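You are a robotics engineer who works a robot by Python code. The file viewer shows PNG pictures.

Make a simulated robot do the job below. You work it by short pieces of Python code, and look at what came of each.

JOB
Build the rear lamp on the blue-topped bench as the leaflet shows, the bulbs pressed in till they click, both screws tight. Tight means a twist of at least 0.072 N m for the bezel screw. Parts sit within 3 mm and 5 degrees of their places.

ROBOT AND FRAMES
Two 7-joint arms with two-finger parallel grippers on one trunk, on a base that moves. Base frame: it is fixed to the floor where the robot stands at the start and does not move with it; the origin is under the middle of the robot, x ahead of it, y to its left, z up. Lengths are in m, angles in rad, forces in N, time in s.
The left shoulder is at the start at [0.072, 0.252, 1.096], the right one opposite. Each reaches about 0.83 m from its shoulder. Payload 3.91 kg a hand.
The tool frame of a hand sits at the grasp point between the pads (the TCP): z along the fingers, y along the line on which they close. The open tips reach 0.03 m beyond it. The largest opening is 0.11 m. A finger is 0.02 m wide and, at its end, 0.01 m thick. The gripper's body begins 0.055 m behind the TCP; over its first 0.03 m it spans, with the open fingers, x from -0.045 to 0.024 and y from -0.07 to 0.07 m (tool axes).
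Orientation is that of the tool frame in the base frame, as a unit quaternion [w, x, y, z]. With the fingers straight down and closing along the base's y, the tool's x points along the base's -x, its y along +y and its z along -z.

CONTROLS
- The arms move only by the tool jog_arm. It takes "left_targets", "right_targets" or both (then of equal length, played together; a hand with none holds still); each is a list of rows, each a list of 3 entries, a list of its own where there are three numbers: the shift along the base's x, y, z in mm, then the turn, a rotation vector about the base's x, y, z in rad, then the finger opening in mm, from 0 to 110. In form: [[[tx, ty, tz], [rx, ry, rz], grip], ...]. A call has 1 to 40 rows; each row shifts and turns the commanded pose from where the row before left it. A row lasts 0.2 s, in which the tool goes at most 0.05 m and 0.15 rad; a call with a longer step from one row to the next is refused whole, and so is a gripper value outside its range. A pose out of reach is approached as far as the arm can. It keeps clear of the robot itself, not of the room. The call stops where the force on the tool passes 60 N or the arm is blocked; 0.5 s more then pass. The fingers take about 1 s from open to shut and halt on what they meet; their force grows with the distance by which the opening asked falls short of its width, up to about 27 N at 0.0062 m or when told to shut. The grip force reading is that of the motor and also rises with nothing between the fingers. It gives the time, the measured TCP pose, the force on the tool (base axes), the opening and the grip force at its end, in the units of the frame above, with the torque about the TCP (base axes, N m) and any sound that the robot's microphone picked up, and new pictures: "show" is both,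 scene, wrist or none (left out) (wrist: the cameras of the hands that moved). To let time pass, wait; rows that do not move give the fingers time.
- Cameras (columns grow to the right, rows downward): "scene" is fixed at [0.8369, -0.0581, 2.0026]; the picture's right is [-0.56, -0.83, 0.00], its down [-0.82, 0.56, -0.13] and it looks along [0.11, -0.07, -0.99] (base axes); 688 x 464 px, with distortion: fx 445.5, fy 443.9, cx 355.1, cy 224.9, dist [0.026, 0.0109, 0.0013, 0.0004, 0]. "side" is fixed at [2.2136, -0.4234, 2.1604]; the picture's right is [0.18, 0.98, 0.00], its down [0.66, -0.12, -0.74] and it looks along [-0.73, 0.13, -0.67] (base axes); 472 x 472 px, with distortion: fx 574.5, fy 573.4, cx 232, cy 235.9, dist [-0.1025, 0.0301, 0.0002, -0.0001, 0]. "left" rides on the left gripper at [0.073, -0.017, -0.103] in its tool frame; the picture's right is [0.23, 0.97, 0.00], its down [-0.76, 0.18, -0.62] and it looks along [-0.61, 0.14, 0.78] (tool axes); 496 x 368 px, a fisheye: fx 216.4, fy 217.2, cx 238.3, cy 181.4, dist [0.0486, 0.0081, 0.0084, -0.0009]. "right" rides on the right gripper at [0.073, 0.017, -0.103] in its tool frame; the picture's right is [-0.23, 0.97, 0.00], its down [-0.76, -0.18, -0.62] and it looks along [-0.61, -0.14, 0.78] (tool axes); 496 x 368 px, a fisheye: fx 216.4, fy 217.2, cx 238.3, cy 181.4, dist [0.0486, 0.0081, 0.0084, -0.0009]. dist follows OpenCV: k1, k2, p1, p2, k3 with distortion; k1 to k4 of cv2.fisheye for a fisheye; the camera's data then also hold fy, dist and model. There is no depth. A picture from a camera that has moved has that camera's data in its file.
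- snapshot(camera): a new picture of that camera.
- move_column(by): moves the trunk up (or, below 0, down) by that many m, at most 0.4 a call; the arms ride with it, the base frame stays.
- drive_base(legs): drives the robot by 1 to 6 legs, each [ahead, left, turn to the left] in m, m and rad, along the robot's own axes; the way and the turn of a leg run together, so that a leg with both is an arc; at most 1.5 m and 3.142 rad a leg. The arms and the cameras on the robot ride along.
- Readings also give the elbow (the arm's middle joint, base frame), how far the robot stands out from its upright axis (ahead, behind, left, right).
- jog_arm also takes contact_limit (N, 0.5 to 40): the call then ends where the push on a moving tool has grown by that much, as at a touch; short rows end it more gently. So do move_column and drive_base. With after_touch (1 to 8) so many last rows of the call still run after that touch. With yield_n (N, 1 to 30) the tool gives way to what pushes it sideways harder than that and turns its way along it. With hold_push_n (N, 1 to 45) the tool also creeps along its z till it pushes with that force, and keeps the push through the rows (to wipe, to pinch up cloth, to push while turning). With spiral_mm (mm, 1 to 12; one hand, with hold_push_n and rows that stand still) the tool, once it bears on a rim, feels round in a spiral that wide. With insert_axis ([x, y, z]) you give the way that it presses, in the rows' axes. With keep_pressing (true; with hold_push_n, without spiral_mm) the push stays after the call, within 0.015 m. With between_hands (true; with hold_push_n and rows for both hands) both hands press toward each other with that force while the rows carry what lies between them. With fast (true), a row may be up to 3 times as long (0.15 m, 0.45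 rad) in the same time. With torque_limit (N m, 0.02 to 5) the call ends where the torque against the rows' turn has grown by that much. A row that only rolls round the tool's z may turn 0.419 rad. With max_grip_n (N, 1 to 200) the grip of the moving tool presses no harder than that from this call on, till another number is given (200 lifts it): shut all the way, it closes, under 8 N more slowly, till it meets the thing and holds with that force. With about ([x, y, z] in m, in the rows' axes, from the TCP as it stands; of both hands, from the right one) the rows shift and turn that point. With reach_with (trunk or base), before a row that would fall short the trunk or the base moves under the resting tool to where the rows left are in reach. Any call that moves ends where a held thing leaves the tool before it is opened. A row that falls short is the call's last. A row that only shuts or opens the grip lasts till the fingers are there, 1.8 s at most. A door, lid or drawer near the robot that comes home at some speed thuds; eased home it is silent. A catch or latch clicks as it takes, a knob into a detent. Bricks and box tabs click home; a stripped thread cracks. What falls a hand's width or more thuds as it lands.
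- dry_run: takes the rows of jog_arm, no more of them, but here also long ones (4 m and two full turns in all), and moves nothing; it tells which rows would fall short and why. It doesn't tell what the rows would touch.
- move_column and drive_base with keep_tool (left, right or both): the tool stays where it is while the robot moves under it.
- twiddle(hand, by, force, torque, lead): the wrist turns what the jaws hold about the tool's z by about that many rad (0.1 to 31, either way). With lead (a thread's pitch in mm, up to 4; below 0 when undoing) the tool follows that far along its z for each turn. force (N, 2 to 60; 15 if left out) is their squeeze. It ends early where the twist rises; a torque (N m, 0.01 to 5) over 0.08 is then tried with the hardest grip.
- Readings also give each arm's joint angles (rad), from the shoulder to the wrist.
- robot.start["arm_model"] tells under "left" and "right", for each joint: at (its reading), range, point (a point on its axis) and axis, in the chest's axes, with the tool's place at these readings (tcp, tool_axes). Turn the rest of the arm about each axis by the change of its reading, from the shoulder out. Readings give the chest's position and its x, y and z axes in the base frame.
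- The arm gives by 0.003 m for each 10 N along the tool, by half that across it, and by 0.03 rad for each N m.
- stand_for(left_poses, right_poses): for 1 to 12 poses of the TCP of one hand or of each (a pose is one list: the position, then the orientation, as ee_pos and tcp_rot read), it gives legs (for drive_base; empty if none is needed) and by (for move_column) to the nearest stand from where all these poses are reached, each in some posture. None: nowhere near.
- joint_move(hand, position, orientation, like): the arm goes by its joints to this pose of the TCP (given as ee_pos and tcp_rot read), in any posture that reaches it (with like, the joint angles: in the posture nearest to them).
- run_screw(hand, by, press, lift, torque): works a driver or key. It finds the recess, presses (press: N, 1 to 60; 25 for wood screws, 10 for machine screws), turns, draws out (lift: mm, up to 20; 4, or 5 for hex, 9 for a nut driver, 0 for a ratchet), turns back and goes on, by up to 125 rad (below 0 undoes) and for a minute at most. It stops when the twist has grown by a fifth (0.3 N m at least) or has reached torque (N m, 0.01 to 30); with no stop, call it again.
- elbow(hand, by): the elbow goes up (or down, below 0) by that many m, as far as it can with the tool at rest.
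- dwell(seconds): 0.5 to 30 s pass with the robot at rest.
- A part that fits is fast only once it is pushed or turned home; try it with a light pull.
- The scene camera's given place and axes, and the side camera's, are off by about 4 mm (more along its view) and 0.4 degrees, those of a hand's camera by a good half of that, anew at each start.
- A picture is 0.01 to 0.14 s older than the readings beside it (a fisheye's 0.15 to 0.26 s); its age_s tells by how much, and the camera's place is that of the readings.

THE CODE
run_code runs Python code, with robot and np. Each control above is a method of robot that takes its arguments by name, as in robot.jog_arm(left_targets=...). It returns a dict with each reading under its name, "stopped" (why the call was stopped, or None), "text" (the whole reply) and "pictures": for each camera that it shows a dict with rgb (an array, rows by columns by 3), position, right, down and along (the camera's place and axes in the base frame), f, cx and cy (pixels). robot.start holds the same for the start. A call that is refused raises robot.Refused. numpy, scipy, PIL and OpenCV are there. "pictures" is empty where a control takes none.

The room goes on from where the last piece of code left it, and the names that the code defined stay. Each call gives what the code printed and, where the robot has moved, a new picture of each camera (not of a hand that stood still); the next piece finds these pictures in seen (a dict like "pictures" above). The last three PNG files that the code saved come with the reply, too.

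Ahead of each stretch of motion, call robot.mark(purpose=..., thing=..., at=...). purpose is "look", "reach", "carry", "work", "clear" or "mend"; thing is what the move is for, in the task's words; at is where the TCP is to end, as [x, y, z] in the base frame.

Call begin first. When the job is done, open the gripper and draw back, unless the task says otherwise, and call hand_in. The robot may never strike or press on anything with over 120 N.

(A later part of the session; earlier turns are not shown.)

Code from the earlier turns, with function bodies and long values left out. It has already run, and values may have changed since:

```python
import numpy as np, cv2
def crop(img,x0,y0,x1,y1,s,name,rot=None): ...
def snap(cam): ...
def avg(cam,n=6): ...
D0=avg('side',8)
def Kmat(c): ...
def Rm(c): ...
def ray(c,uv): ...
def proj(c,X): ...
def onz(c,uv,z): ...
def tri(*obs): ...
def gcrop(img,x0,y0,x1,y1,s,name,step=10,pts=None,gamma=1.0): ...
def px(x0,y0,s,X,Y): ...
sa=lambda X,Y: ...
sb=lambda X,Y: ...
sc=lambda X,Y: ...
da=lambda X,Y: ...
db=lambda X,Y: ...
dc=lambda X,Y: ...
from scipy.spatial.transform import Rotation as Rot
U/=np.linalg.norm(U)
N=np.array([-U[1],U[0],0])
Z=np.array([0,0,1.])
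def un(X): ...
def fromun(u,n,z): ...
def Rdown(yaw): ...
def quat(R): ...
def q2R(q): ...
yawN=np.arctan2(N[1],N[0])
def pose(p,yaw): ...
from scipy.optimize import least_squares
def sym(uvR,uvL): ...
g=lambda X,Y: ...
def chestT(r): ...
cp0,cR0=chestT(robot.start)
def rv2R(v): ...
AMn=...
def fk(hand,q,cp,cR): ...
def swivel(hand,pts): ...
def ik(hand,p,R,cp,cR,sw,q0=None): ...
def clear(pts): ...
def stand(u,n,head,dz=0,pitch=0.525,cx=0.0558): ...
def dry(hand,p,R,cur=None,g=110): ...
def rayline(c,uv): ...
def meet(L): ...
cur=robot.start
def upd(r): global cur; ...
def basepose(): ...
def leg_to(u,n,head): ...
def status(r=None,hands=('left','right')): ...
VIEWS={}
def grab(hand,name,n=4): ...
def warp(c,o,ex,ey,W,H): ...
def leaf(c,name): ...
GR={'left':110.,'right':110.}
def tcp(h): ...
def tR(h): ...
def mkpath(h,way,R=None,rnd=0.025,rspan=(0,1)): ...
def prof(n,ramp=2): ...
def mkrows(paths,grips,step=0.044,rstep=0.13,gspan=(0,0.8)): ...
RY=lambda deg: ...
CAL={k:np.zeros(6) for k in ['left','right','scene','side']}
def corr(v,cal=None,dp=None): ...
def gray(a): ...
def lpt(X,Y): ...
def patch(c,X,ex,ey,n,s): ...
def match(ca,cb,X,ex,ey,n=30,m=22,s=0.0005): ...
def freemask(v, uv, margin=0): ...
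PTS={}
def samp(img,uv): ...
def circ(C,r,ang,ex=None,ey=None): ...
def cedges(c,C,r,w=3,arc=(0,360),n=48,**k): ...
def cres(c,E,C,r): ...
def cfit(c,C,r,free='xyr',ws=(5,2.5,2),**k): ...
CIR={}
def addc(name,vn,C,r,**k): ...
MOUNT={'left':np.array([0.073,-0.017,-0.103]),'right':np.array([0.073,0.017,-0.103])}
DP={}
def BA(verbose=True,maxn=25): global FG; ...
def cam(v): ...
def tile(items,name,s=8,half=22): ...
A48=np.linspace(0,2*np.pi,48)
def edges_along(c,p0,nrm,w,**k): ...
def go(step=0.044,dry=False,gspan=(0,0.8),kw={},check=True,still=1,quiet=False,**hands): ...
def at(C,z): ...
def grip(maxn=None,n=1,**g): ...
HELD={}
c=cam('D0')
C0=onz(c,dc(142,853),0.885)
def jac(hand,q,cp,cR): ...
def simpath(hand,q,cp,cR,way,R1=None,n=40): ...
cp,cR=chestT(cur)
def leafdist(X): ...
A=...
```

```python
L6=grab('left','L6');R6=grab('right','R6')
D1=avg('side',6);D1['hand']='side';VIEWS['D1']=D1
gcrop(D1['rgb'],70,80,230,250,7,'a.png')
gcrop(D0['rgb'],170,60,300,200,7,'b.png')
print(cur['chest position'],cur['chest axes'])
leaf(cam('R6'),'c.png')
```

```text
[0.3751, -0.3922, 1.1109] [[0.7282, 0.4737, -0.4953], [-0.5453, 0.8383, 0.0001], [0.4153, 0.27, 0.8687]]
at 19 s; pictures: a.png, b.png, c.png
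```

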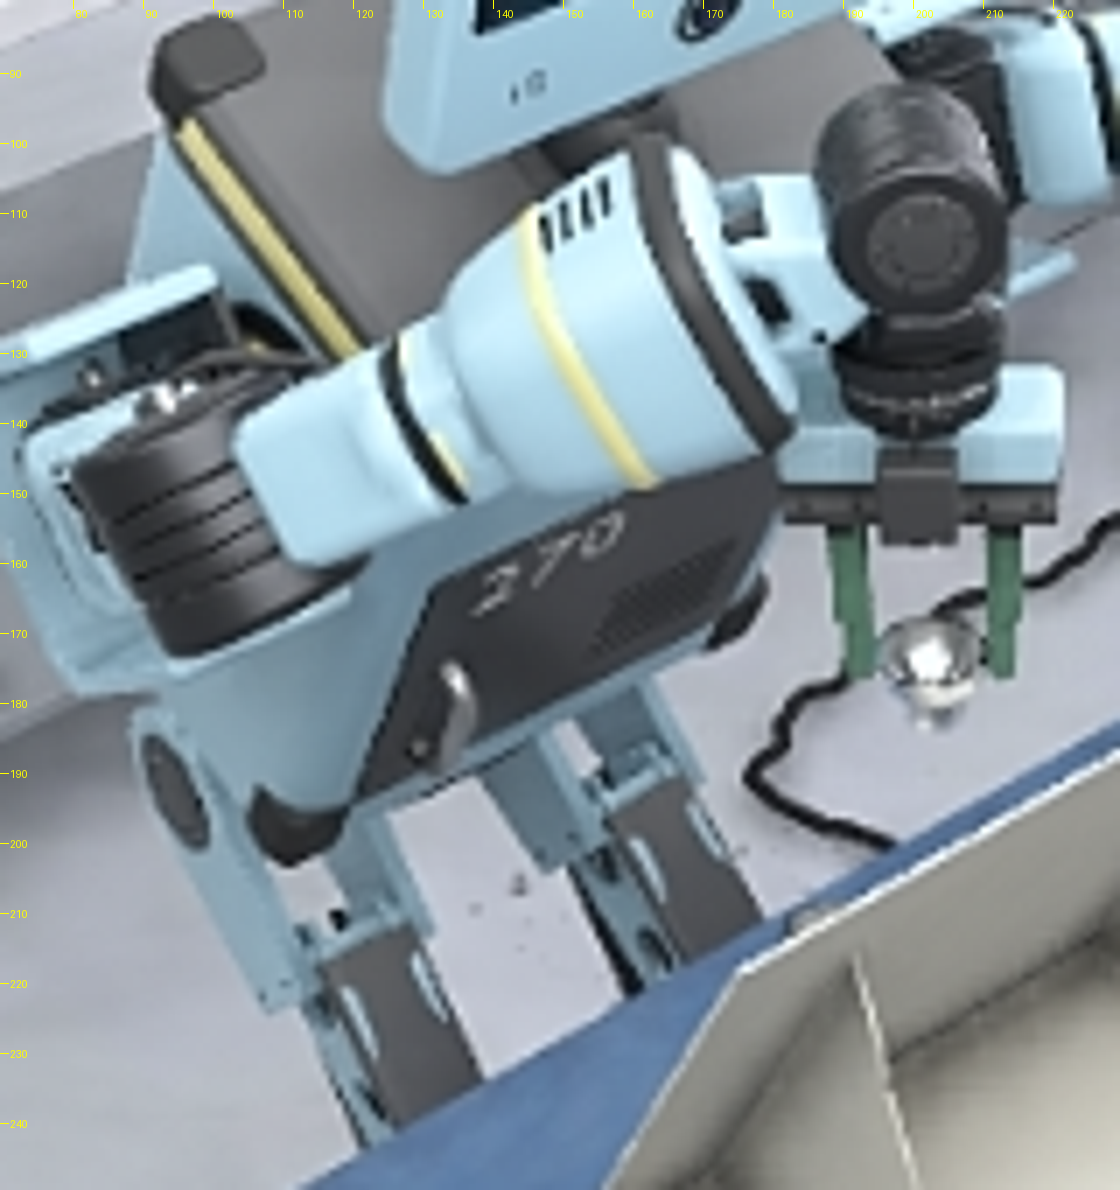

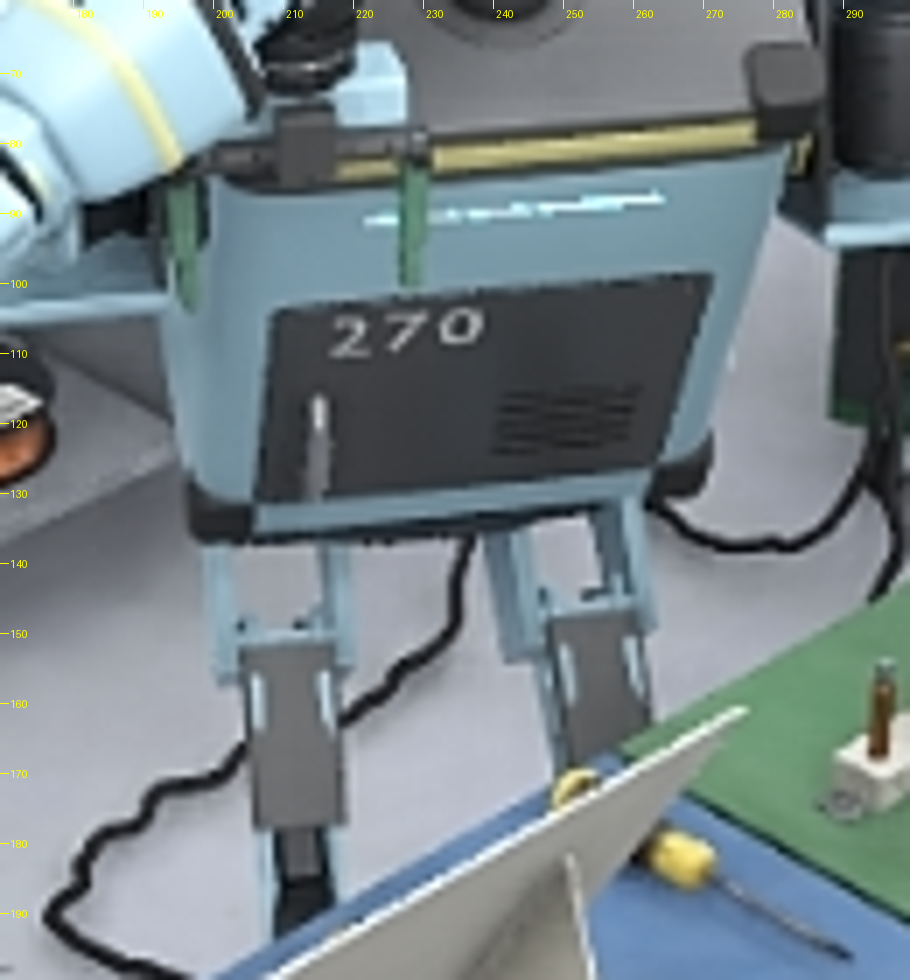

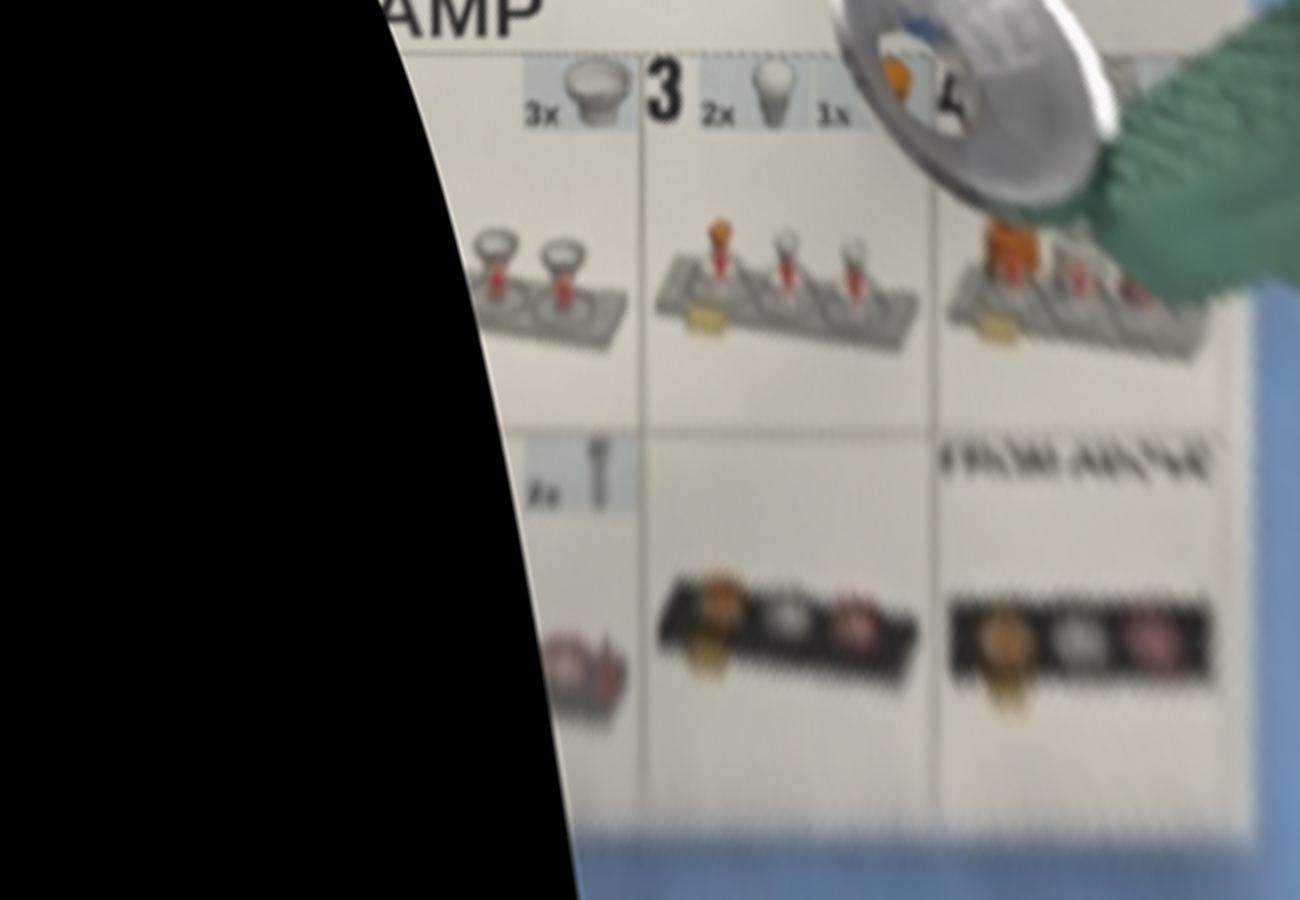

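```python
cp1,cR1=chestT(cur)
def inchest(c,uv,cp,cR): return cR.T@(c['position']-cp),cR.T@ray(c,uv)
e0=lambda X,Y:px(170,60,7,X,Y);e1=lambda X,Y:px(70,80,7,X,Y)
cps,cRs=stand(0,0,0)
for nm,a,b in [('panel TL',e0(272,312),e1(437,582)),('panel BL',e0(252,503),e1(352,803)),('panel BR',e0(660,465),e1(708,640)),('zero',e0(462,325),e1(602,535)),('handle top',e0(319,402),e1(455,678)),('handle mid',e0(319,450),e1(470,715)),('knee',e0(243,648),e1(320,962))]:
    X,e=meet([inchest(cam('D0'),a,cp0,cR0),inchest(corr(D1),b,cp1,cR1)]);print(nm,X,np.round(e,4),cp0+cR0@X)
pts=fk('right',cur['right_joint angles'],cp1,cR1)[2];c=corr(D1);print(proj(c,pts))
mid=0.55*pts[5]+0.45*pts[3];dist=(mid-c['position'])@c['along'];print('forearm dia',np.hypot(785-640,450-135)/7/574*dist,np.hypot(655-530,488-208)/7/574*dist)
print('front edge',un(onz(cam('R2'),(300,63.5),0.855)),un(onz(cam('S0'),(500,272),0.855)))
```

```text
panel TL [ 0.1136 -0.1338 -0.0378] [0.0017 0.0017] [ 0.1339 -0.1341  1.0162]
panel BL [ 0.1124 -0.134  -0.2696] [0.0002 0.0002] [ 0.0166 -0.1343  0.8162]
panel BR [ 0.1014  0.1348 -0.3054] [0.0082 0.0082] [-0.0107  0.1345  0.7907]
zero [ 0.1122 -0.0183 -0.0765] [0.0001 0.0001] [ 0.1132 -0.0186  0.9834]
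handle top [ 0.12   -0.1015 -0.142 ] [0.0023 0.0023] [ 0.0872 -0.1018  0.9228]
handle mid [ 0.1402 -0.1022 -0.1572] [0.0016 0.0016] [ 0.097  -0.1025  0.8996]
knee [ 0.1317 -0.1344 -0.433 ] [0.0003 0.0004] [-0.0485 -0.1347  0.6651]
[[107.1506 141.9053]
 [ 89.7262 149.7273]
 [ 90.2612 151.9616]
 [101.4181 153.4247]
 [130.7564 140.7389]
 [200.1201 108.5439]
 [200.8863 126.3792]]
forearm dia 0.13443427986816167 0.11887462327736846
front edge [0.6018 0.3189 0.855 ] [0.6828 0.3301 0.855 ]
at 19 s; pictures: none, as the robot has not moved
```

```python
def clear(pts):
    s,e,w=pts[1],pts[3],pts[5];t=np.linspace(0,1,21)
    rad=np.interp(t*0.309,[0,0.05,0.07,0.18,0.22,0.309],[0.045,0.045,0.067,0.067,0.045,0.045])
    return min((leafdist(s+t[:,None]*(e-s))-0.06).min(),(leafdist(w+t[:,None]*(e-w))-rad).min(),leafdist(e)[0]-0.066)
leg=leg_to(0.49,0.23,yawN);print(leg)
upd(robot.drive_base(legs=[leg]));status()
R7=grab('right','R7');L7=grab('left','L7')
gcrop(R7['rgb'],120,0,420,240,4,'a.png',step=20)
```

```text
[0.1926731353374501, 0.04341711737110004, 0.009279919125594671]
t 25.2 stopped stopped in leg 1: the robot was blocked (the scanner: something stands in the base's way); the commanded pose is now the measured one base [0.4971 0.2082] hd -0.004 chest z 1.1115
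left tcp [0.2313 0.6264 0.9986] rv [-0.004 -0.001  0.354] F [-0.2, -0.6, -0.4] w 0.0489 g 8.0 sw -0.02 clr 0.142 q [ 2.32  1.06 -1.56  2.15  1.79 -1.69  1.46]
right tcp [0.6405 0.7278 1.2025] rv [ 0.003  0.001 -0.774] F [-0.2, -0.5, -0.9] w 0.0477 g 8.8 sw 0.06 clr 0.091 q [ 2.62  0.41 -1.5   1.29 -1.16  1.96 -1.39]
  > stops so far: 1
  > stopped in leg 1: the robot was blocked (the scanner: something stands in the base's way); the commanded pose is now the measured one
at 25 s; pictures: scene, right, left, side, a.png
```

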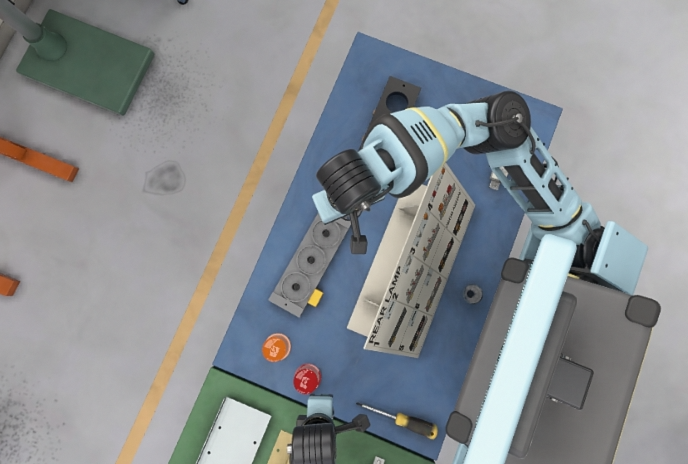

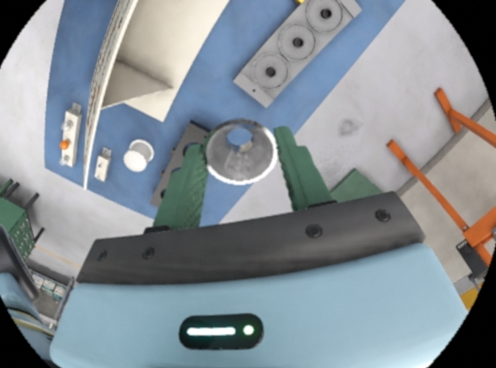

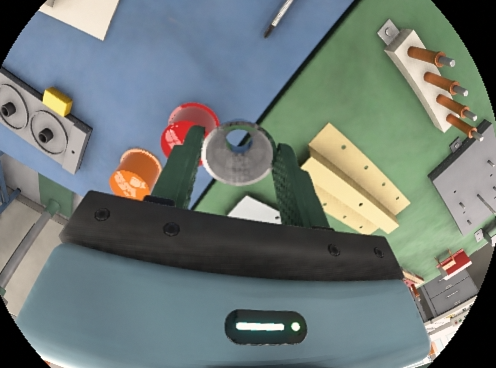

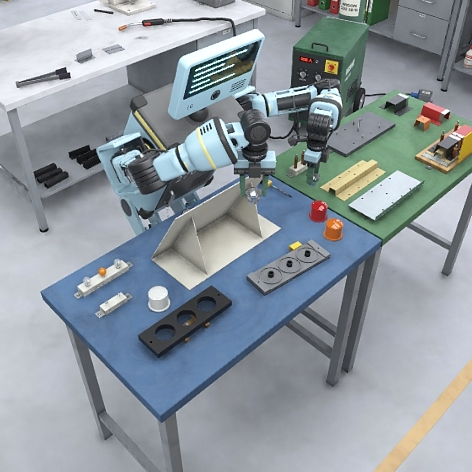

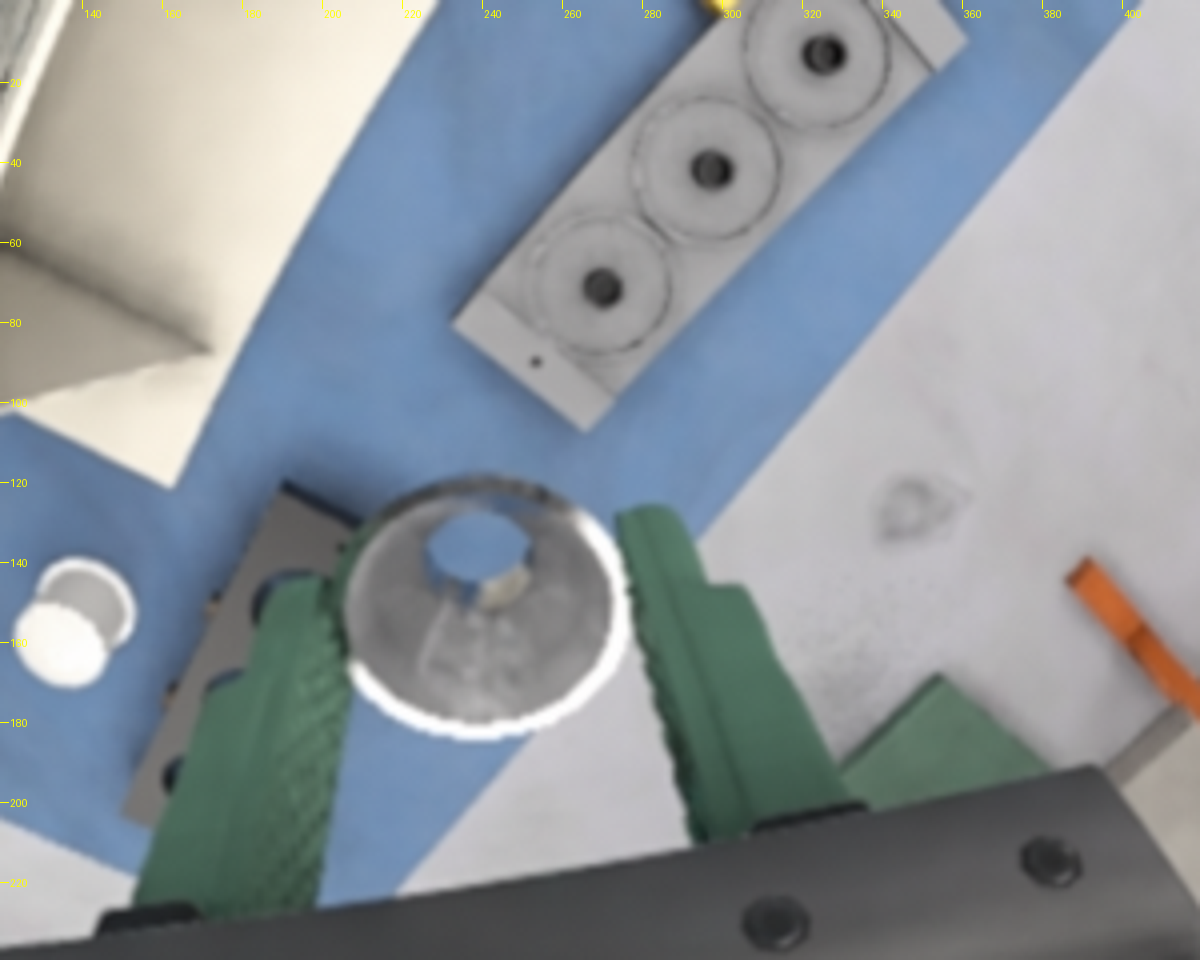

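```python
cp,cR=chestT(cur)
SK=[PTS[k]['X'].copy() for k in ['sock_near','sock_mid','sock_far']]
for h,yaw in [('left',20),('right',-45)]:
    for s in SK:
      for z in [0.916]:
        out=[]
        for sw in [0,0.3,0.6,0.8,1.0,1.2]:
            q,e=ik(h,at(s,z),RY(yaw),cp,cR,sw,cur[h+'_joint angles']);pts=fk(h,q,cp,cR)[2]
            out.append('sw%.2f e%.3f c%.3f'%(swivel(h,pts),e,clear(pts)))
        print(h,un(s)[:1],z,out,q.round(2))
for z in [1.2,1.1,1.0]:
    print(z,[round(clear(fk('right',ik('right',at(SK[2],z),RY(-45),cp,cR,sw,cur['right_joint angles'])[0],cp,cR)[2]),3) for sw in [0,0.3,0.6,0.9]])
go(dry=True,left=dict(way=[fromun(0.30,0.78,1.0),at(SK[0],0.98),at(SK[0],0.916)],R=RY(0)))
go(dry=True,right=dict(way=[at(SK[2],1.17),at(SK[2],0.916)]))
```

```text
left [0.4531] 0.916 ['sw-0.00 e0.000 c0.057', 'sw0.30 e0.000 c0.057', 'sw0.60 e0.000 c0.052', 'sw0.80 e0.000 c0.047', 'sw1.00 e0.000 c0.042', 'sw1.09 e0.000 c0.040'] [ 2.61 -0.07 -2.55  1.22  2.57 -1.02  1.05]
left [0.5296] 0.916 ['sw-0.00 e0.000 c0.018', 'sw0.30 e0.000 c0.019', 'sw0.60 e0.000 c0.017', 'sw0.80 e0.000 c0.017', 'sw1.00 e0.000 c0.018', 'sw1.16 e0.000 c0.018'] [ 2.57 -0.25 -2.55  1.06  2.67 -1.08  1.1 ]
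left [0.6065] 0.916 ['sw0.00 e0.000 c-0.027', 'sw0.30 e0.000 c-0.026', 'sw0.60 e0.000 c-0.016', 'sw0.80 e0.000 c-0.008', 'sw0.96 e0.000 c-0.004', 'sw0.99 e0.002 c-0.003'] [ 2.43 -0.38 -2.39  0.78  2.52 -1.24  1.2 ]
right [0.4531] 0.916 ['sw0.00 e0.000 c-0.064', 'sw0.30 e0.000 c-0.048', 'sw0.60 e0.000 c-0.017', 'sw0.80 e0.000 c0.001', 'sw1.00 e0.000 c0.014', 'sw1.15 e0.000 c0.013'] [ 2.52 -0.31 -2.55  0.91 -0.46  1.15 -1.63]
right [0.5296] 0.916 ['sw0.00 e0.000 c-0.061', 'sw0.30 e0.000 c-0.035', 'sw0.60 e0.000 c0.008', 'sw0.80 e0.000 c0.022', 'sw1.00 e0.000 c0.026', 'sw1.12 e0.000 c0.026'] [ 2.62 -0.11 -2.55  1.22 -0.54  1.01 -1.64]
right [0.6065] 0.916 ['sw0.00 e0.000 c-0.039', 'sw0.30 e0.000 c-0.022', 'sw0.60 e0.000 c0.014', 'sw0.80 e0.000 c0.022', 'sw1.00 e0.000 c0.028', 'sw1.04 e0.000 c0.029'] [ 2.67  0.09 -2.55  1.42 -0.67  0.96 -1.64]
1.2 [np.float64(0.075), np.float64(0.102), np.float64(0.13), np.float64(0.152)]
1.1 [np.float64(0.016), np.float64(0.064), np.float64(0.107), np.float64(0.123)]
1.0 [np.float64(-0.029), np.float64(0.019), np.float64(0.053), np.float64(0.067)]
12 rows: every row is in reach
11 rows: every row is in reach
at 25 s; pictures: scene, side
```

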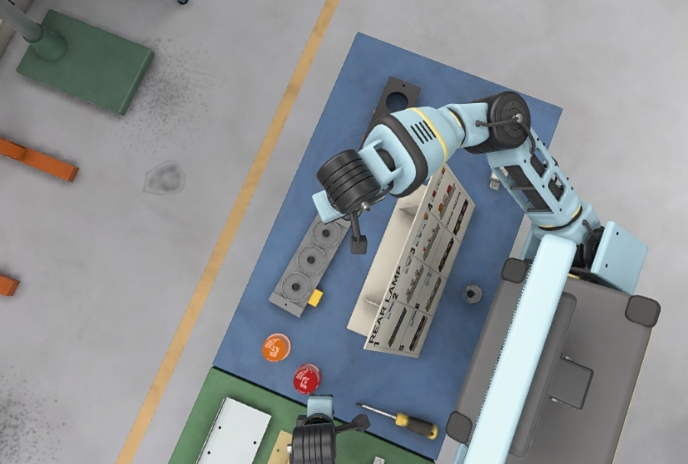

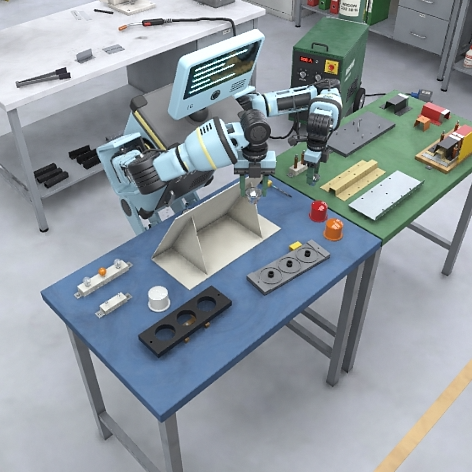

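```python
upd(robot.move_column(by=0.06,keep_tool='both'));status();print(cur['chest position'],cur['chest axes'],cur['trunk travel left (down, up)'])
cp,cR=chestT(cur);print(un(cp),np.degrees(np.arcsin(-cR[2,0])))
for h,yaw in [('left',0),('right',-45)]:
    for s in SK:
      for z in [0.916]:
        out=[]
        for sw in [0,0.3,0.6,0.8,1.0]:
            q,e=ik(h,at(s,z),RY(yaw),cp,cR,sw,cur[h+'_joint angles']);pts=fk(h,q,cp,cR)[2]
            out.append('sw%.2f e%.3f c%.3f'%(swivel(h,pts),e,clear(pts)))
        print(h,un(s)[:1],z,out,q.round(2))
```

```text
t 26.9 stopped None base [0.4971 0.2082] hd -0.004 chest z 1.1718
left tcp [0.2313 0.6264 0.9982] rv [-0.005 -0.003  0.354] F [0.9, 0.3, -0.1] w 0.0489 g 8.5 sw 0.04 clr 0.142 q [ 2.13  1.05 -1.66  2.13  1.65 -1.56  1.44]
right tcp [0.6414 0.7273 1.2004] rv [ 0.007  0.002 -0.774] F [-0.3, 0.2, 0.1] w 0.0477 g 7.8 sw 0.09 clr 0.128 q [ 2.44  0.46 -1.55  1.4  -1.21  1.84 -1.37]
  > stops so far: 1
[0.4796, -0.2793, 1.1718] [[0.7628, 0.5022, -0.4074], [-0.5499, 0.8352, 0.0], [0.3402, 0.224, 0.9133]] [-0.425, 0.089]
[0.4985 0.244  1.1718] 24.04161117645814
left [0.4531] 0.916 ['sw-0.00 e0.000 c0.048', 'sw0.30 e0.000 c0.050', 'sw0.60 e0.000 c0.048', 'sw0.80 e0.000 c0.047', 'sw1.00 e0.000 c0.045'] [ 2.34 -0.06 -2.51  1.11  2.45 -1.    0.73]
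left [0.5296] 0.916 ['sw-0.00 e0.000 c0.008', 'sw0.30 e0.000 c0.012', 'sw0.60 e0.000 c0.016', 'sw0.80 e0.000 c0.019', 'sw1.00 e0.000 c0.022'] [ 2.28 -0.23 -2.48  0.93  2.48 -1.08  0.78]
left [0.6065] 0.916 ['sw-0.00 e0.000 c-0.035', 'sw0.30 e0.000 c-0.021', 'sw0.60 e0.000 c-0.010', 'sw0.70 e0.002 c-0.008', 'sw0.77 e0.003 c-0.006'] [ 2.12 -0.38 -2.29  0.63  2.29 -1.24  0.85]
right [0.4531] 0.916 ['sw0.00 e0.000 c-0.045', 'sw0.30 e0.000 c-0.023', 'sw0.60 e0.000 c0.002', 'sw0.80 e0.000 c0.012', 'sw1.00 e0.000 c0.013'] [ 2.21 -0.31 -2.49  0.76 -0.63  1.15 -1.62]
right [0.5296] 0.916 ['sw0.00 e0.000 c-0.050', 'sw0.30 e0.000 c-0.010', 'sw0.60 e0.000 c0.022', 'sw0.80 e0.000 c0.028', 'sw1.00 e0.000 c0.032'] [ 2.34 -0.1  -2.5   1.11 -0.69  1.   -1.6 ]
right [0.6065] 0.916 ['sw0.00 e0.000 c-0.038', 'sw0.30 e0.000 c0.000', 'sw0.60 e0.000 c0.022', 'sw0.80 e0.000 c0.030', 'sw1.00 e0.000 c0.037'] [ 2.41  0.07 -2.55  1.32 -0.75  0.91 -1.63]
at 27 s; pictures: scene, side
```

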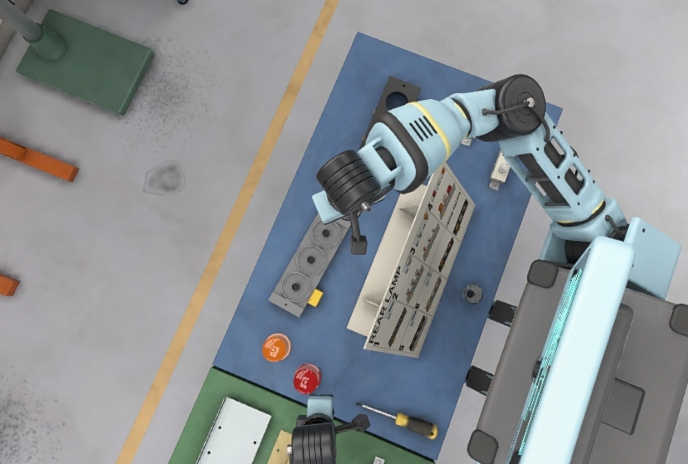

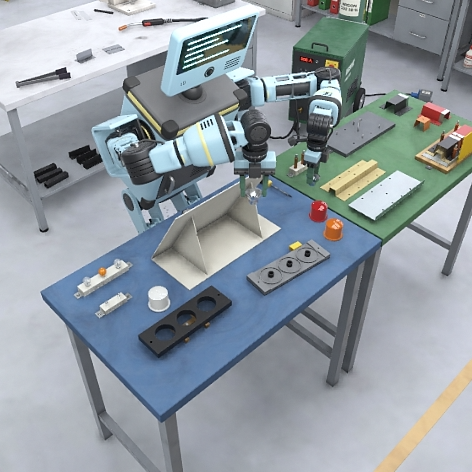

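```python
robot.mark(purpose='carry',thing='reflector',at=at(SK[0],0.916).tolist())
go(left=dict(way=[fromun(0.31,0.78,1.0),at(SK[0],0.995)],R=RY(0),rnd=0.04),still=2)
L8=grab('left','L8')
gcrop(L8['rgb'],60,20,360,220,4.5,'a.png',step=20,pts=proj(corr(L8),SK+[PTS['h_hole_near']['X'],PTS['h_hole_far']['X']]))
```

```text
t 29.8 stopped None base [0.4971 0.2082] hd -0.004 chest z 1.1717
left tcp [0.4522 0.7947 0.9965] rv [0.002 0.006 0.   ] F [0.4, -0.1, -0.8] w 0.0489 g 8.1 sw 0.08 clr 0.067 q [ 2.07  0.18 -1.63  1.15  1.65 -1.56  0.97]
  > left joints allow a turn about the tool's z of: [3.84, -2.094]
  > stops so far: 1
at 30 s; pictures: scene, left, side, a.png
```

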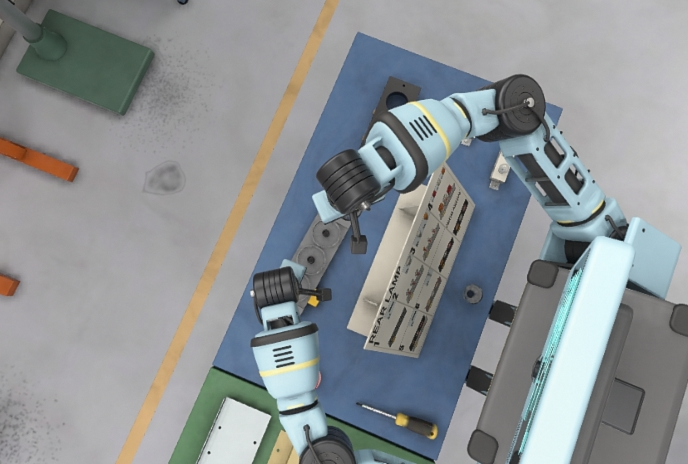

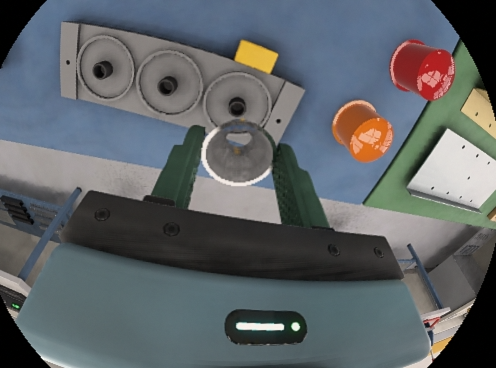

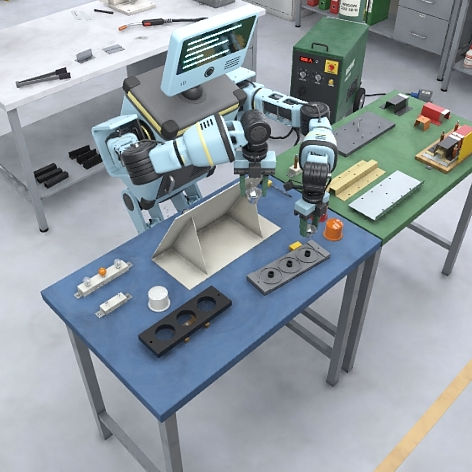

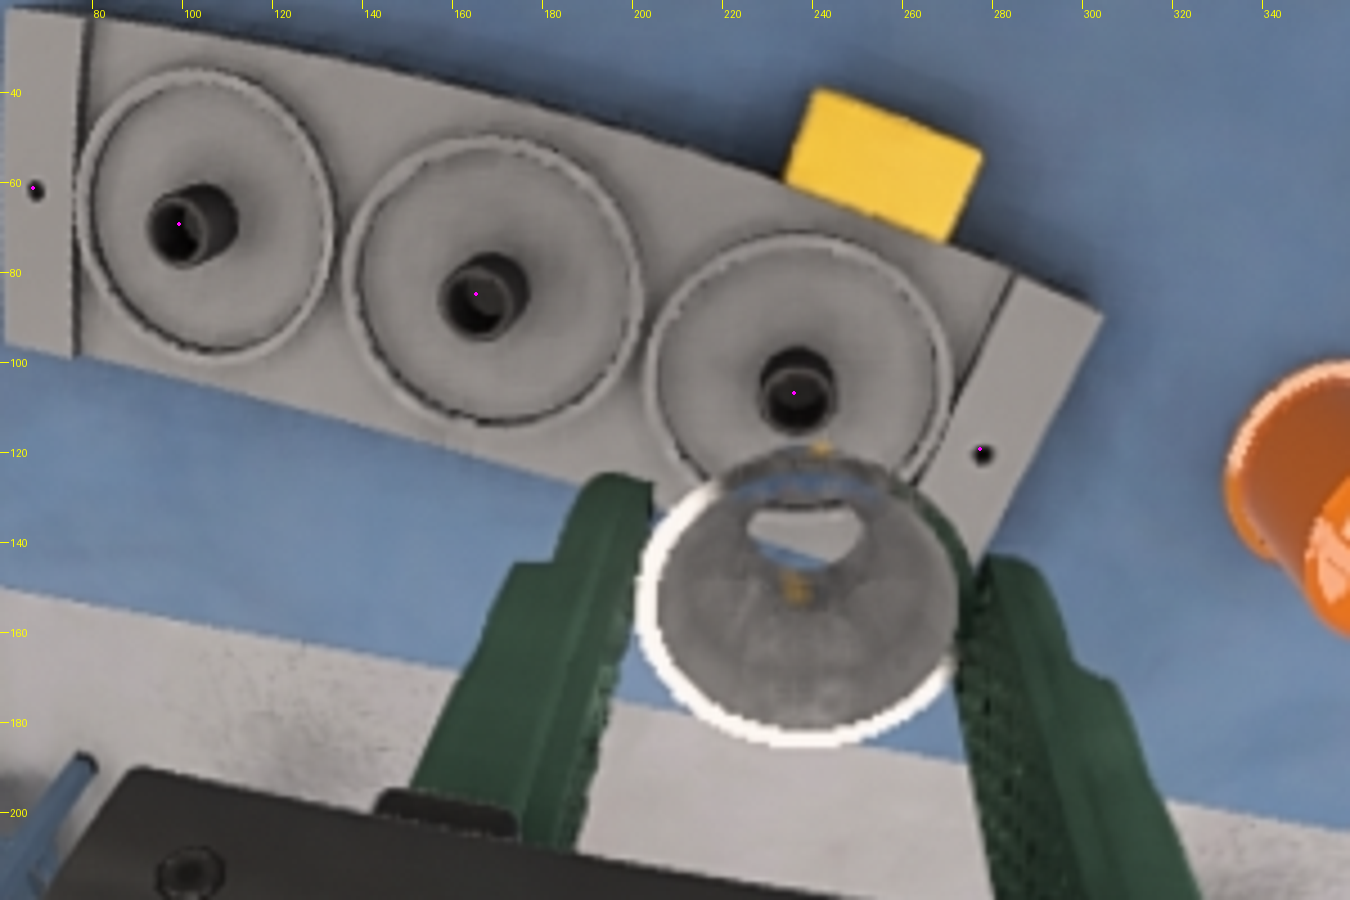

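```python
def blob(v,uv,rad=3.5,dark=True):
    g_=gray(VIEWS[v]['rgb'])**1.0;uv=np.array(uv,float)
    for it in range(4):
        x0,y0=np.round(uv).astype(int);k=int(rad+3);yy,xx=np.mgrid[y0-k:y0+k+1,x0-k:x0+k+1];p=g_[yy,xx];d=np.hypot(xx-uv[0],yy-uv[1])
        bg=np.median(p[(d>rad)&(d<rad+2)]);w=np.clip((bg-p) if dark else (p-bg),0,None)*(d<=rad);w=np.clip(w-0.25*w.max(),0,None)
        uv=np.array([(w*xx).sum(),(w*yy).sum()])/w.sum()
    return uv
def facing(c,C):
    d=c['position']-C;return np.degrees(np.arctan2(d@N,d@U))
for k,vs in [('h_hole_near',['L8','L7','R6','S0','D0']),('h_hole_far',['L8','R7','R6','S0','D0'])]:
    for v in vs:
        p0=proj(cam(v),PTS[k]['X']);b=blob(v,p0,3.5 if v in('L8','L7') else 2.5);PTS[k]['obs'][v]=b;print(k,v,(b-p0).round(2))
    PTS[k]['sig']=0.2
for k in ['sock_near','sock_mid','sock_far']: PTS.pop(k,None)
for i,vs in enumerate([['L8','L7','R7'],['L8','L7','R7'],['L8','R7']]):
    for v in vs:
        a=facing(cam(v),SK[i])
        addc('st%d'%i,v,at(SK[i],0.881),0.009,free='xy',arc=(a+100,a+260),n=20,chan=[1/3]*3,sign=1,ws=(3,2))
        addc('sb%d'%i,v,at(SK[i],0.868),0.009,free='xy',arc=(a-80,a+80),n=20,chan=[1/3]*3,sign=1,ws=(3,2))
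EXTRA=[]
for i in range(3):
    EXTRA.append(('axis%d'%i,[('c','st%d'%i),('c','sb%d'%i)],lambda a,b:(a-b)[[0,1,3]]/1e-4))
EXTRA.append(('line',[('c','st0'),('c','st1'),('c','st2'),('p','h_hole_near'),('p','h_hole_far')],
   lambda a,b,c,d,e:np.r_[(a+c-2*b)[:2],(d+e)[:2]-2*b[:2],a[2:]-b[2:],c[2:]-b[2:],d[2]-e[2],np.cross((c-a)[:3],e-d)[2]/0.15]/1e-4))
EXTRA.append(('basez',[('c','sb0'),('c','sb1'),('c','sb2')],lambda a,b,c:np.r_[a[2]-b[2],c[2]-b[2]]/1e-4))
BA()
for k in ['st0','st1','st2','sb0']: p=CIR[k];print(k,un(p['C']),round(p['r'],4),p['sd'])
for k in ['h_hole_near','h_hole_far']: print(k,un(PTS[k]['X']),PTS[k]['sd'])
print({k:(v*1e3).round(1) for k,v in DP.items()})
tile([(v,proj(cam(v),CIR['st%d'%i]['C']),np.r_[CIR['st%d'%i]['obs'][v],CIR['sb%d'%i]['obs'][v]],proj(cam(v),circ(CIR['st%d'%i]['C'],CIR['st%d'%i]['r'],A48))) for i in range(3) for v in CIR['st%d'%i]['obs']],'a.png',s=10,half=16)
```

```text
h_hole_near L8 [0.63 1.4 ]
h_hole_near L7 [0.07 1.45]
h_hole_near R6 [1.   1.33]
h_hole_near S0 [0.08 0.13]
h_hole_near D0 [0.18 0.16]
h_hole_far L8 [0.64 0.71]
h_hole_far R7 [0.56 0.56]
h_hole_far R6 [0.78 1.09]
h_hole_far S0 [0.02 0.11]
h_hole_far D0 [-0.19  0.07]
st0 L8 [0.4524 0.7997 0.881 ] 0.009 (16, 20, 0.22)
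sb0 L8 [0.452  0.7997 0.868 ] 0.009 (20, 20, 0.1)
st0 L7 [0.4526 0.8004 0.881 ] 0.009 (20, 20, 0.28)
sb0 L7 [0.4528 0.8009 0.868 ] 0.009 (20, 20, 0.05)
st0 R7 [0.455  0.7994 0.881 ] 0.009 (20, 20, 0.17)
sb0 R7 [0.4533 0.8005 0.868 ] 0.009 (20, 20, 0.04)
st1 L8 [0.5293 0.7903 0.881 ] 0.009 (16, 20, 0.27)
sb1 L8 [0.5287 0.7905 0.868 ] 0.009 (20, 20, 0.13)
st1 L7 [0.5316 0.7912 0.881 ] 0.009 (7, 7, 0.12)
sb1 L7 [0.5299 0.7918 0.868 ] 0.009 (20, 20, 0.08)
st1 R7 [0.5313 0.7901 0.881 ] 0.009 (20, 20, 0.11)
sb1 R7 [0.5305 0.7912 0.868 ] 0.009 (20, 20, 0.1)
st2 L8 [0.6059 0.7811 0.881 ] 0.009 (18, 20, 0.16)
sb2 L8 [0.6056 0.7815 0.868 ] 0.009 (20, 20, 0.09)
st2 R7 [0.6072 0.7813 0.881 ] 0.009 (20, 20, 0.09)
sb2 R7 [0.6073 0.7823 0.868 ] 0.009 (20, 20, 0.08)
iters 4 cost 213.9 FG [0.0099 0.0289 0.0013]
left [ 0.05  0.32 -0.04 -3.44 -2.36 -2.94] sd [0.37 0.78 0.98 2.1  1.73 1.14] bias -0.03
right [-0.32  0.03  1.35  1.22  1.18  3.48] sd [0.33 0.76 0.99 1.44 1.45 1.27] bias 0.1
scene [-0.37 -1.67 -2.35  4.24  1.87 -2.64] sd [2.93 3.18 1.81 2.79 2.53 1.26] bias 0.09
side [-0.53 -2.   10.47  4.27  4.18 -2.84] sd [3.18 3.59 3.11 1.97 1.7  2.03] bias -0.44
  big ('dp', 'L2') 33.4 
st0 [0.4528 0.7996 0.8807] 0.0089 [0.0005 0.0005 0.0014 0.0002]
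st1 [0.5296 0.7906 0.8807] 0.0089 [0.0005 0.0004 0.0014 0.0002]
st2 [0.6064 0.7815 0.8807] 0.0089 [0.0006 0.0004 0.0014 0.0002]
sb0 [0.4528 0.7996 0.8678] 0.0089 [0.0005 0.0005 0.0014 0.0002]
h_hole_near [0.4032 0.8054 0.872 ] [0.0005 0.0005 0.0013]
h_hole_far [0.6559 0.7757 0.872 ] [0.0006 0.0004 0.0013]
{'L1': array([ 0.1, -0.5,  0.2,  0.8,  0.6,  0.6]), 'L2': array([ 0.3,  1.9, -0.2, -2.7, -0.3, -1.7]), 'L3': array([ 0.5, -1. , -0.1,  1.1,  0.5,  0.6]), 'R1': array([ 0.2,  0. ,  0.2, -0.1,  0.4, -0. ]), 'R2': array([ 0.2,  0.5,  0.1, -1. ,  0. ,  1.1]), 'R3': array([ 0.1,  0.3,  0.3, -0.5,  0. , -0.3]), 'L4': array([ 0.3, -0.6, -0.1,  0.6,  0.2,  0.4]), 'L5': array([ 0.2,  0.1,  0. , -0.1,  0.2,  0.1]), 'R4': array([-0. , -0.3, -0.1,  0.2, -0. , -0. ]), 'L7': array([ 0. , -0.3,  0. ,  0.3,  0.1,  0.5]), 'L8': array([-0.4,  0. ,  0. ,  0. , -0.5, -0.6]), 'R6': array([-0.2, -0.3, -0.1,  0.9, -0.4, -0.8]), 'R7': array([ 0.2,  0.1, -0.3,  0.3,  0.6,  0.6])}
at 30 s; pictures: a.png
```

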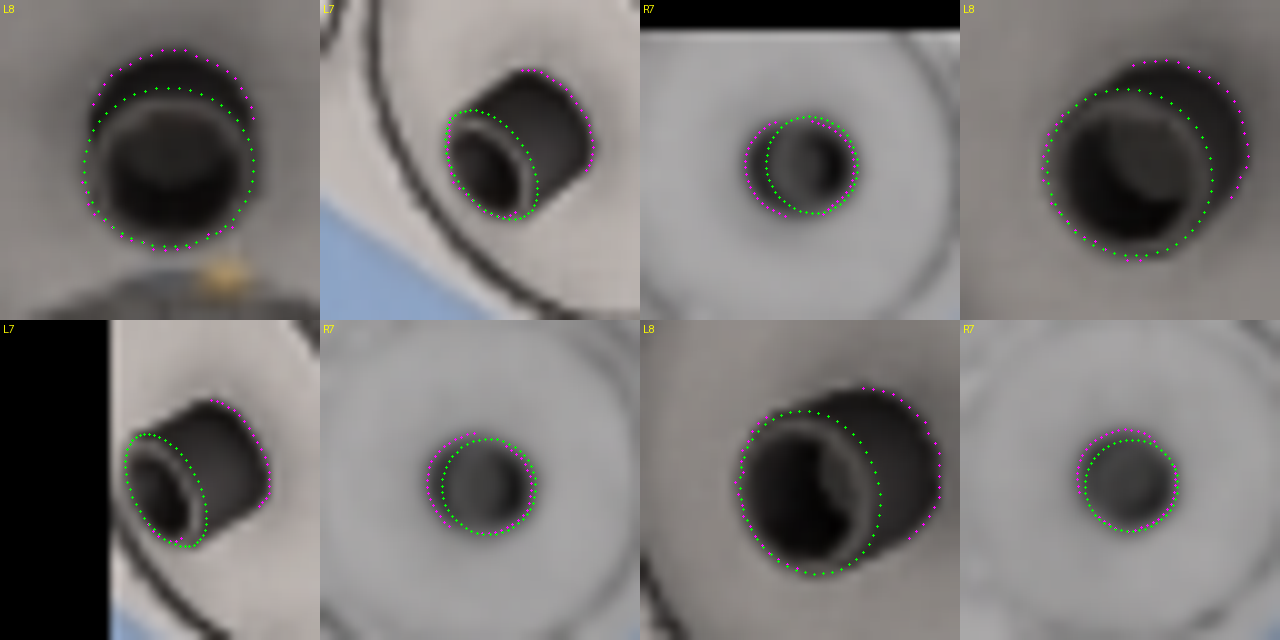

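```python
def setHousing():
    global HC,HX,HY,SK,HOLE
    SK=[CIR['st%d'%i]['C'].copy() for i in range(3)];HOLE=[PTS['h_hole_near']['X'].copy(),PTS['h_hole_far']['X'].copy()]
    HC=SK[1];HX=HOLE[1]-HOLE[0];HX[2]=0;HX/=np.linalg.norm(HX);HY=np.cross(Z,HX)
setHousing();ZS,ZP,ZB=0.8807,0.8678,0.872
def tocam(c,X): return Rm(c)@(X-c['position'])
def fromcam(c,Y): return c['position']+Rm(c).T@Y
INH={}
for h,v in [('left','L5'),('right','R5')]:
    c=corr(VIEWS[v]);C,r,E,q=cfit(c,at(HELD[h][1],0.885),0.025,mode='out',ws=(2,1.5));INH[h]=dict(rim=tocam(c,C),ax=Rm(c)@Z);print(un(C),r,q)
c=corr(L8);C=fromcam(c,INH['left']['rim']);C2,r,E,q=cfit(c,C,0.025,mode='out',ws=(2,1.5));print('slip',un(C2-C),r,q,'axis',un(Rm(c).T@INH['left']['ax']))
def locate(v,holes=(),socks=(),show=None,extra=None):
    # shift of the housing as seen in view v (camera as read) against the model
    c=corr(VIEWS[v]);d=np.zeros(3)
    for w in (3.5,2):
        F=[]
        for j in holes: F.append(('p',HOLE[j],blob(v,proj(c,HOLE[j]+d),4)))
        for i in socks:
            a=facing(c,SK[i])
            for zz,arc in [(ZS,(a+100,a+260)),(ZP,(a-80,a+80))]:
                E=cedges(c,at(SK[i],zz)+d,0.009,w,arc=arc,n=20,chan=[1/3]*3,sign=1)
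                if len(E)>5: F.append(('c',at(SK[i],zz),E))
        def f(x):
            return np.concatenate([(proj(c,X+x)-o)*3 if t=='p' else cres(c,o,X+x,0.009) for t,X,o in F]+[[x[2]/0.0006]])
        s=least_squares(f,d,loss='soft_l1',f_scale=0.4,x_scale=1e-3);d=s.x
    print('housing shift in',v,(un(d)*1e3).round(2),'rms',f(d).std().round(2))
    if show:
        im=[np.atleast_2d(o) for t,X,o in F];gcrop(VIEWS[v]['rgb'],20,0,460,240,3,show,step=20,pts=np.vstack(im))
    return d
d=locate('L8',holes=(0,1),socks=(0,1,2))
def nudge(h,dv,rv=(0,0,0),g=None,step=0.02,still=1,quiet=False,**kw):
    dv=np.array(dv,float);rv=np.array(rv,float);n=1
    while np.diff(prof(n)).max()*np.linalg.norm(dv)>step or np.diff(prof(n)).max()*np.linalg.norm(rv)>0.13: n+=1
    g=GR[h] if g is None else float(g);f=np.diff(prof(n))
    rows=[[(dv*1000*a).tolist(),(rv*a).tolist(),g] for a in f]+[[[0,0,0],[0,0,0],g]]*still
    upd(robot.jog_arm(**{h+'_targets':rows},**kw));GR[h]=g
    if not quiet: status(hands=(h,))
    return cur
ax=Rm(c).T@INH['left']['ax'];bot=C-0.03*ax
dv=at(SK[0]+d,ZS+0.006)-bot;print(un(dv))
nudge('left',dv,rv=np.cross(ax,Z),step=0.03,still=2)
L9=grab('left','L9');d=locate('L9',holes=(0,),socks=(1,),show='a.png')
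c=corr(L9);C=fromcam(c,INH['left']['rim']);ax=Rm(c).T@INH['left']['ax'];print('to go',un(SK[0]+d-(C-0.03*ax))*1e3,'axis',un(ax))
```

```text
[0.5298 0.3739 0.885 ] 0.02514553771405725 (46, 48, 0.33)
[0.7359 0.3836 0.885 ] 0.025142906531409107 (38, 40, 0.32)
slip [-0.0002  0.0003  0.    ] 0.025228332980274125 (44, 48, 0.32) axis [ 0.0047 -0.005   1.    ]
housing shift in L8 [-0.66 -0.17  0.02] rms 0.35
[ 0.0013  0.0031 -0.0621]
t 31.5 stopped None base [0.4971 0.2082] hd -0.004 chest z 1.1716
left tcp [0.4545 0.7994 0.934 ] rv [-0.002 -0.006  0.002] F [0.9, 0.0, -0.1] w 0.0489 g 8.1 sw 0.09 clr 0.051 q [ 1.98  0.17 -1.68  1.11  1.61 -1.46  0.95]
  > left joints allow a turn about the tool's z of: [3.84, -2.094]
  > stops so far: 1
housing shift in L9 [ 0.52 -0.67 -0.76] rms 0.78
to go [-2.0477 -1.3353 -5.2811] axis [-0.0084  0.0016  1.    ]
at 31 s; pictures: scene, left, side, a.png
```

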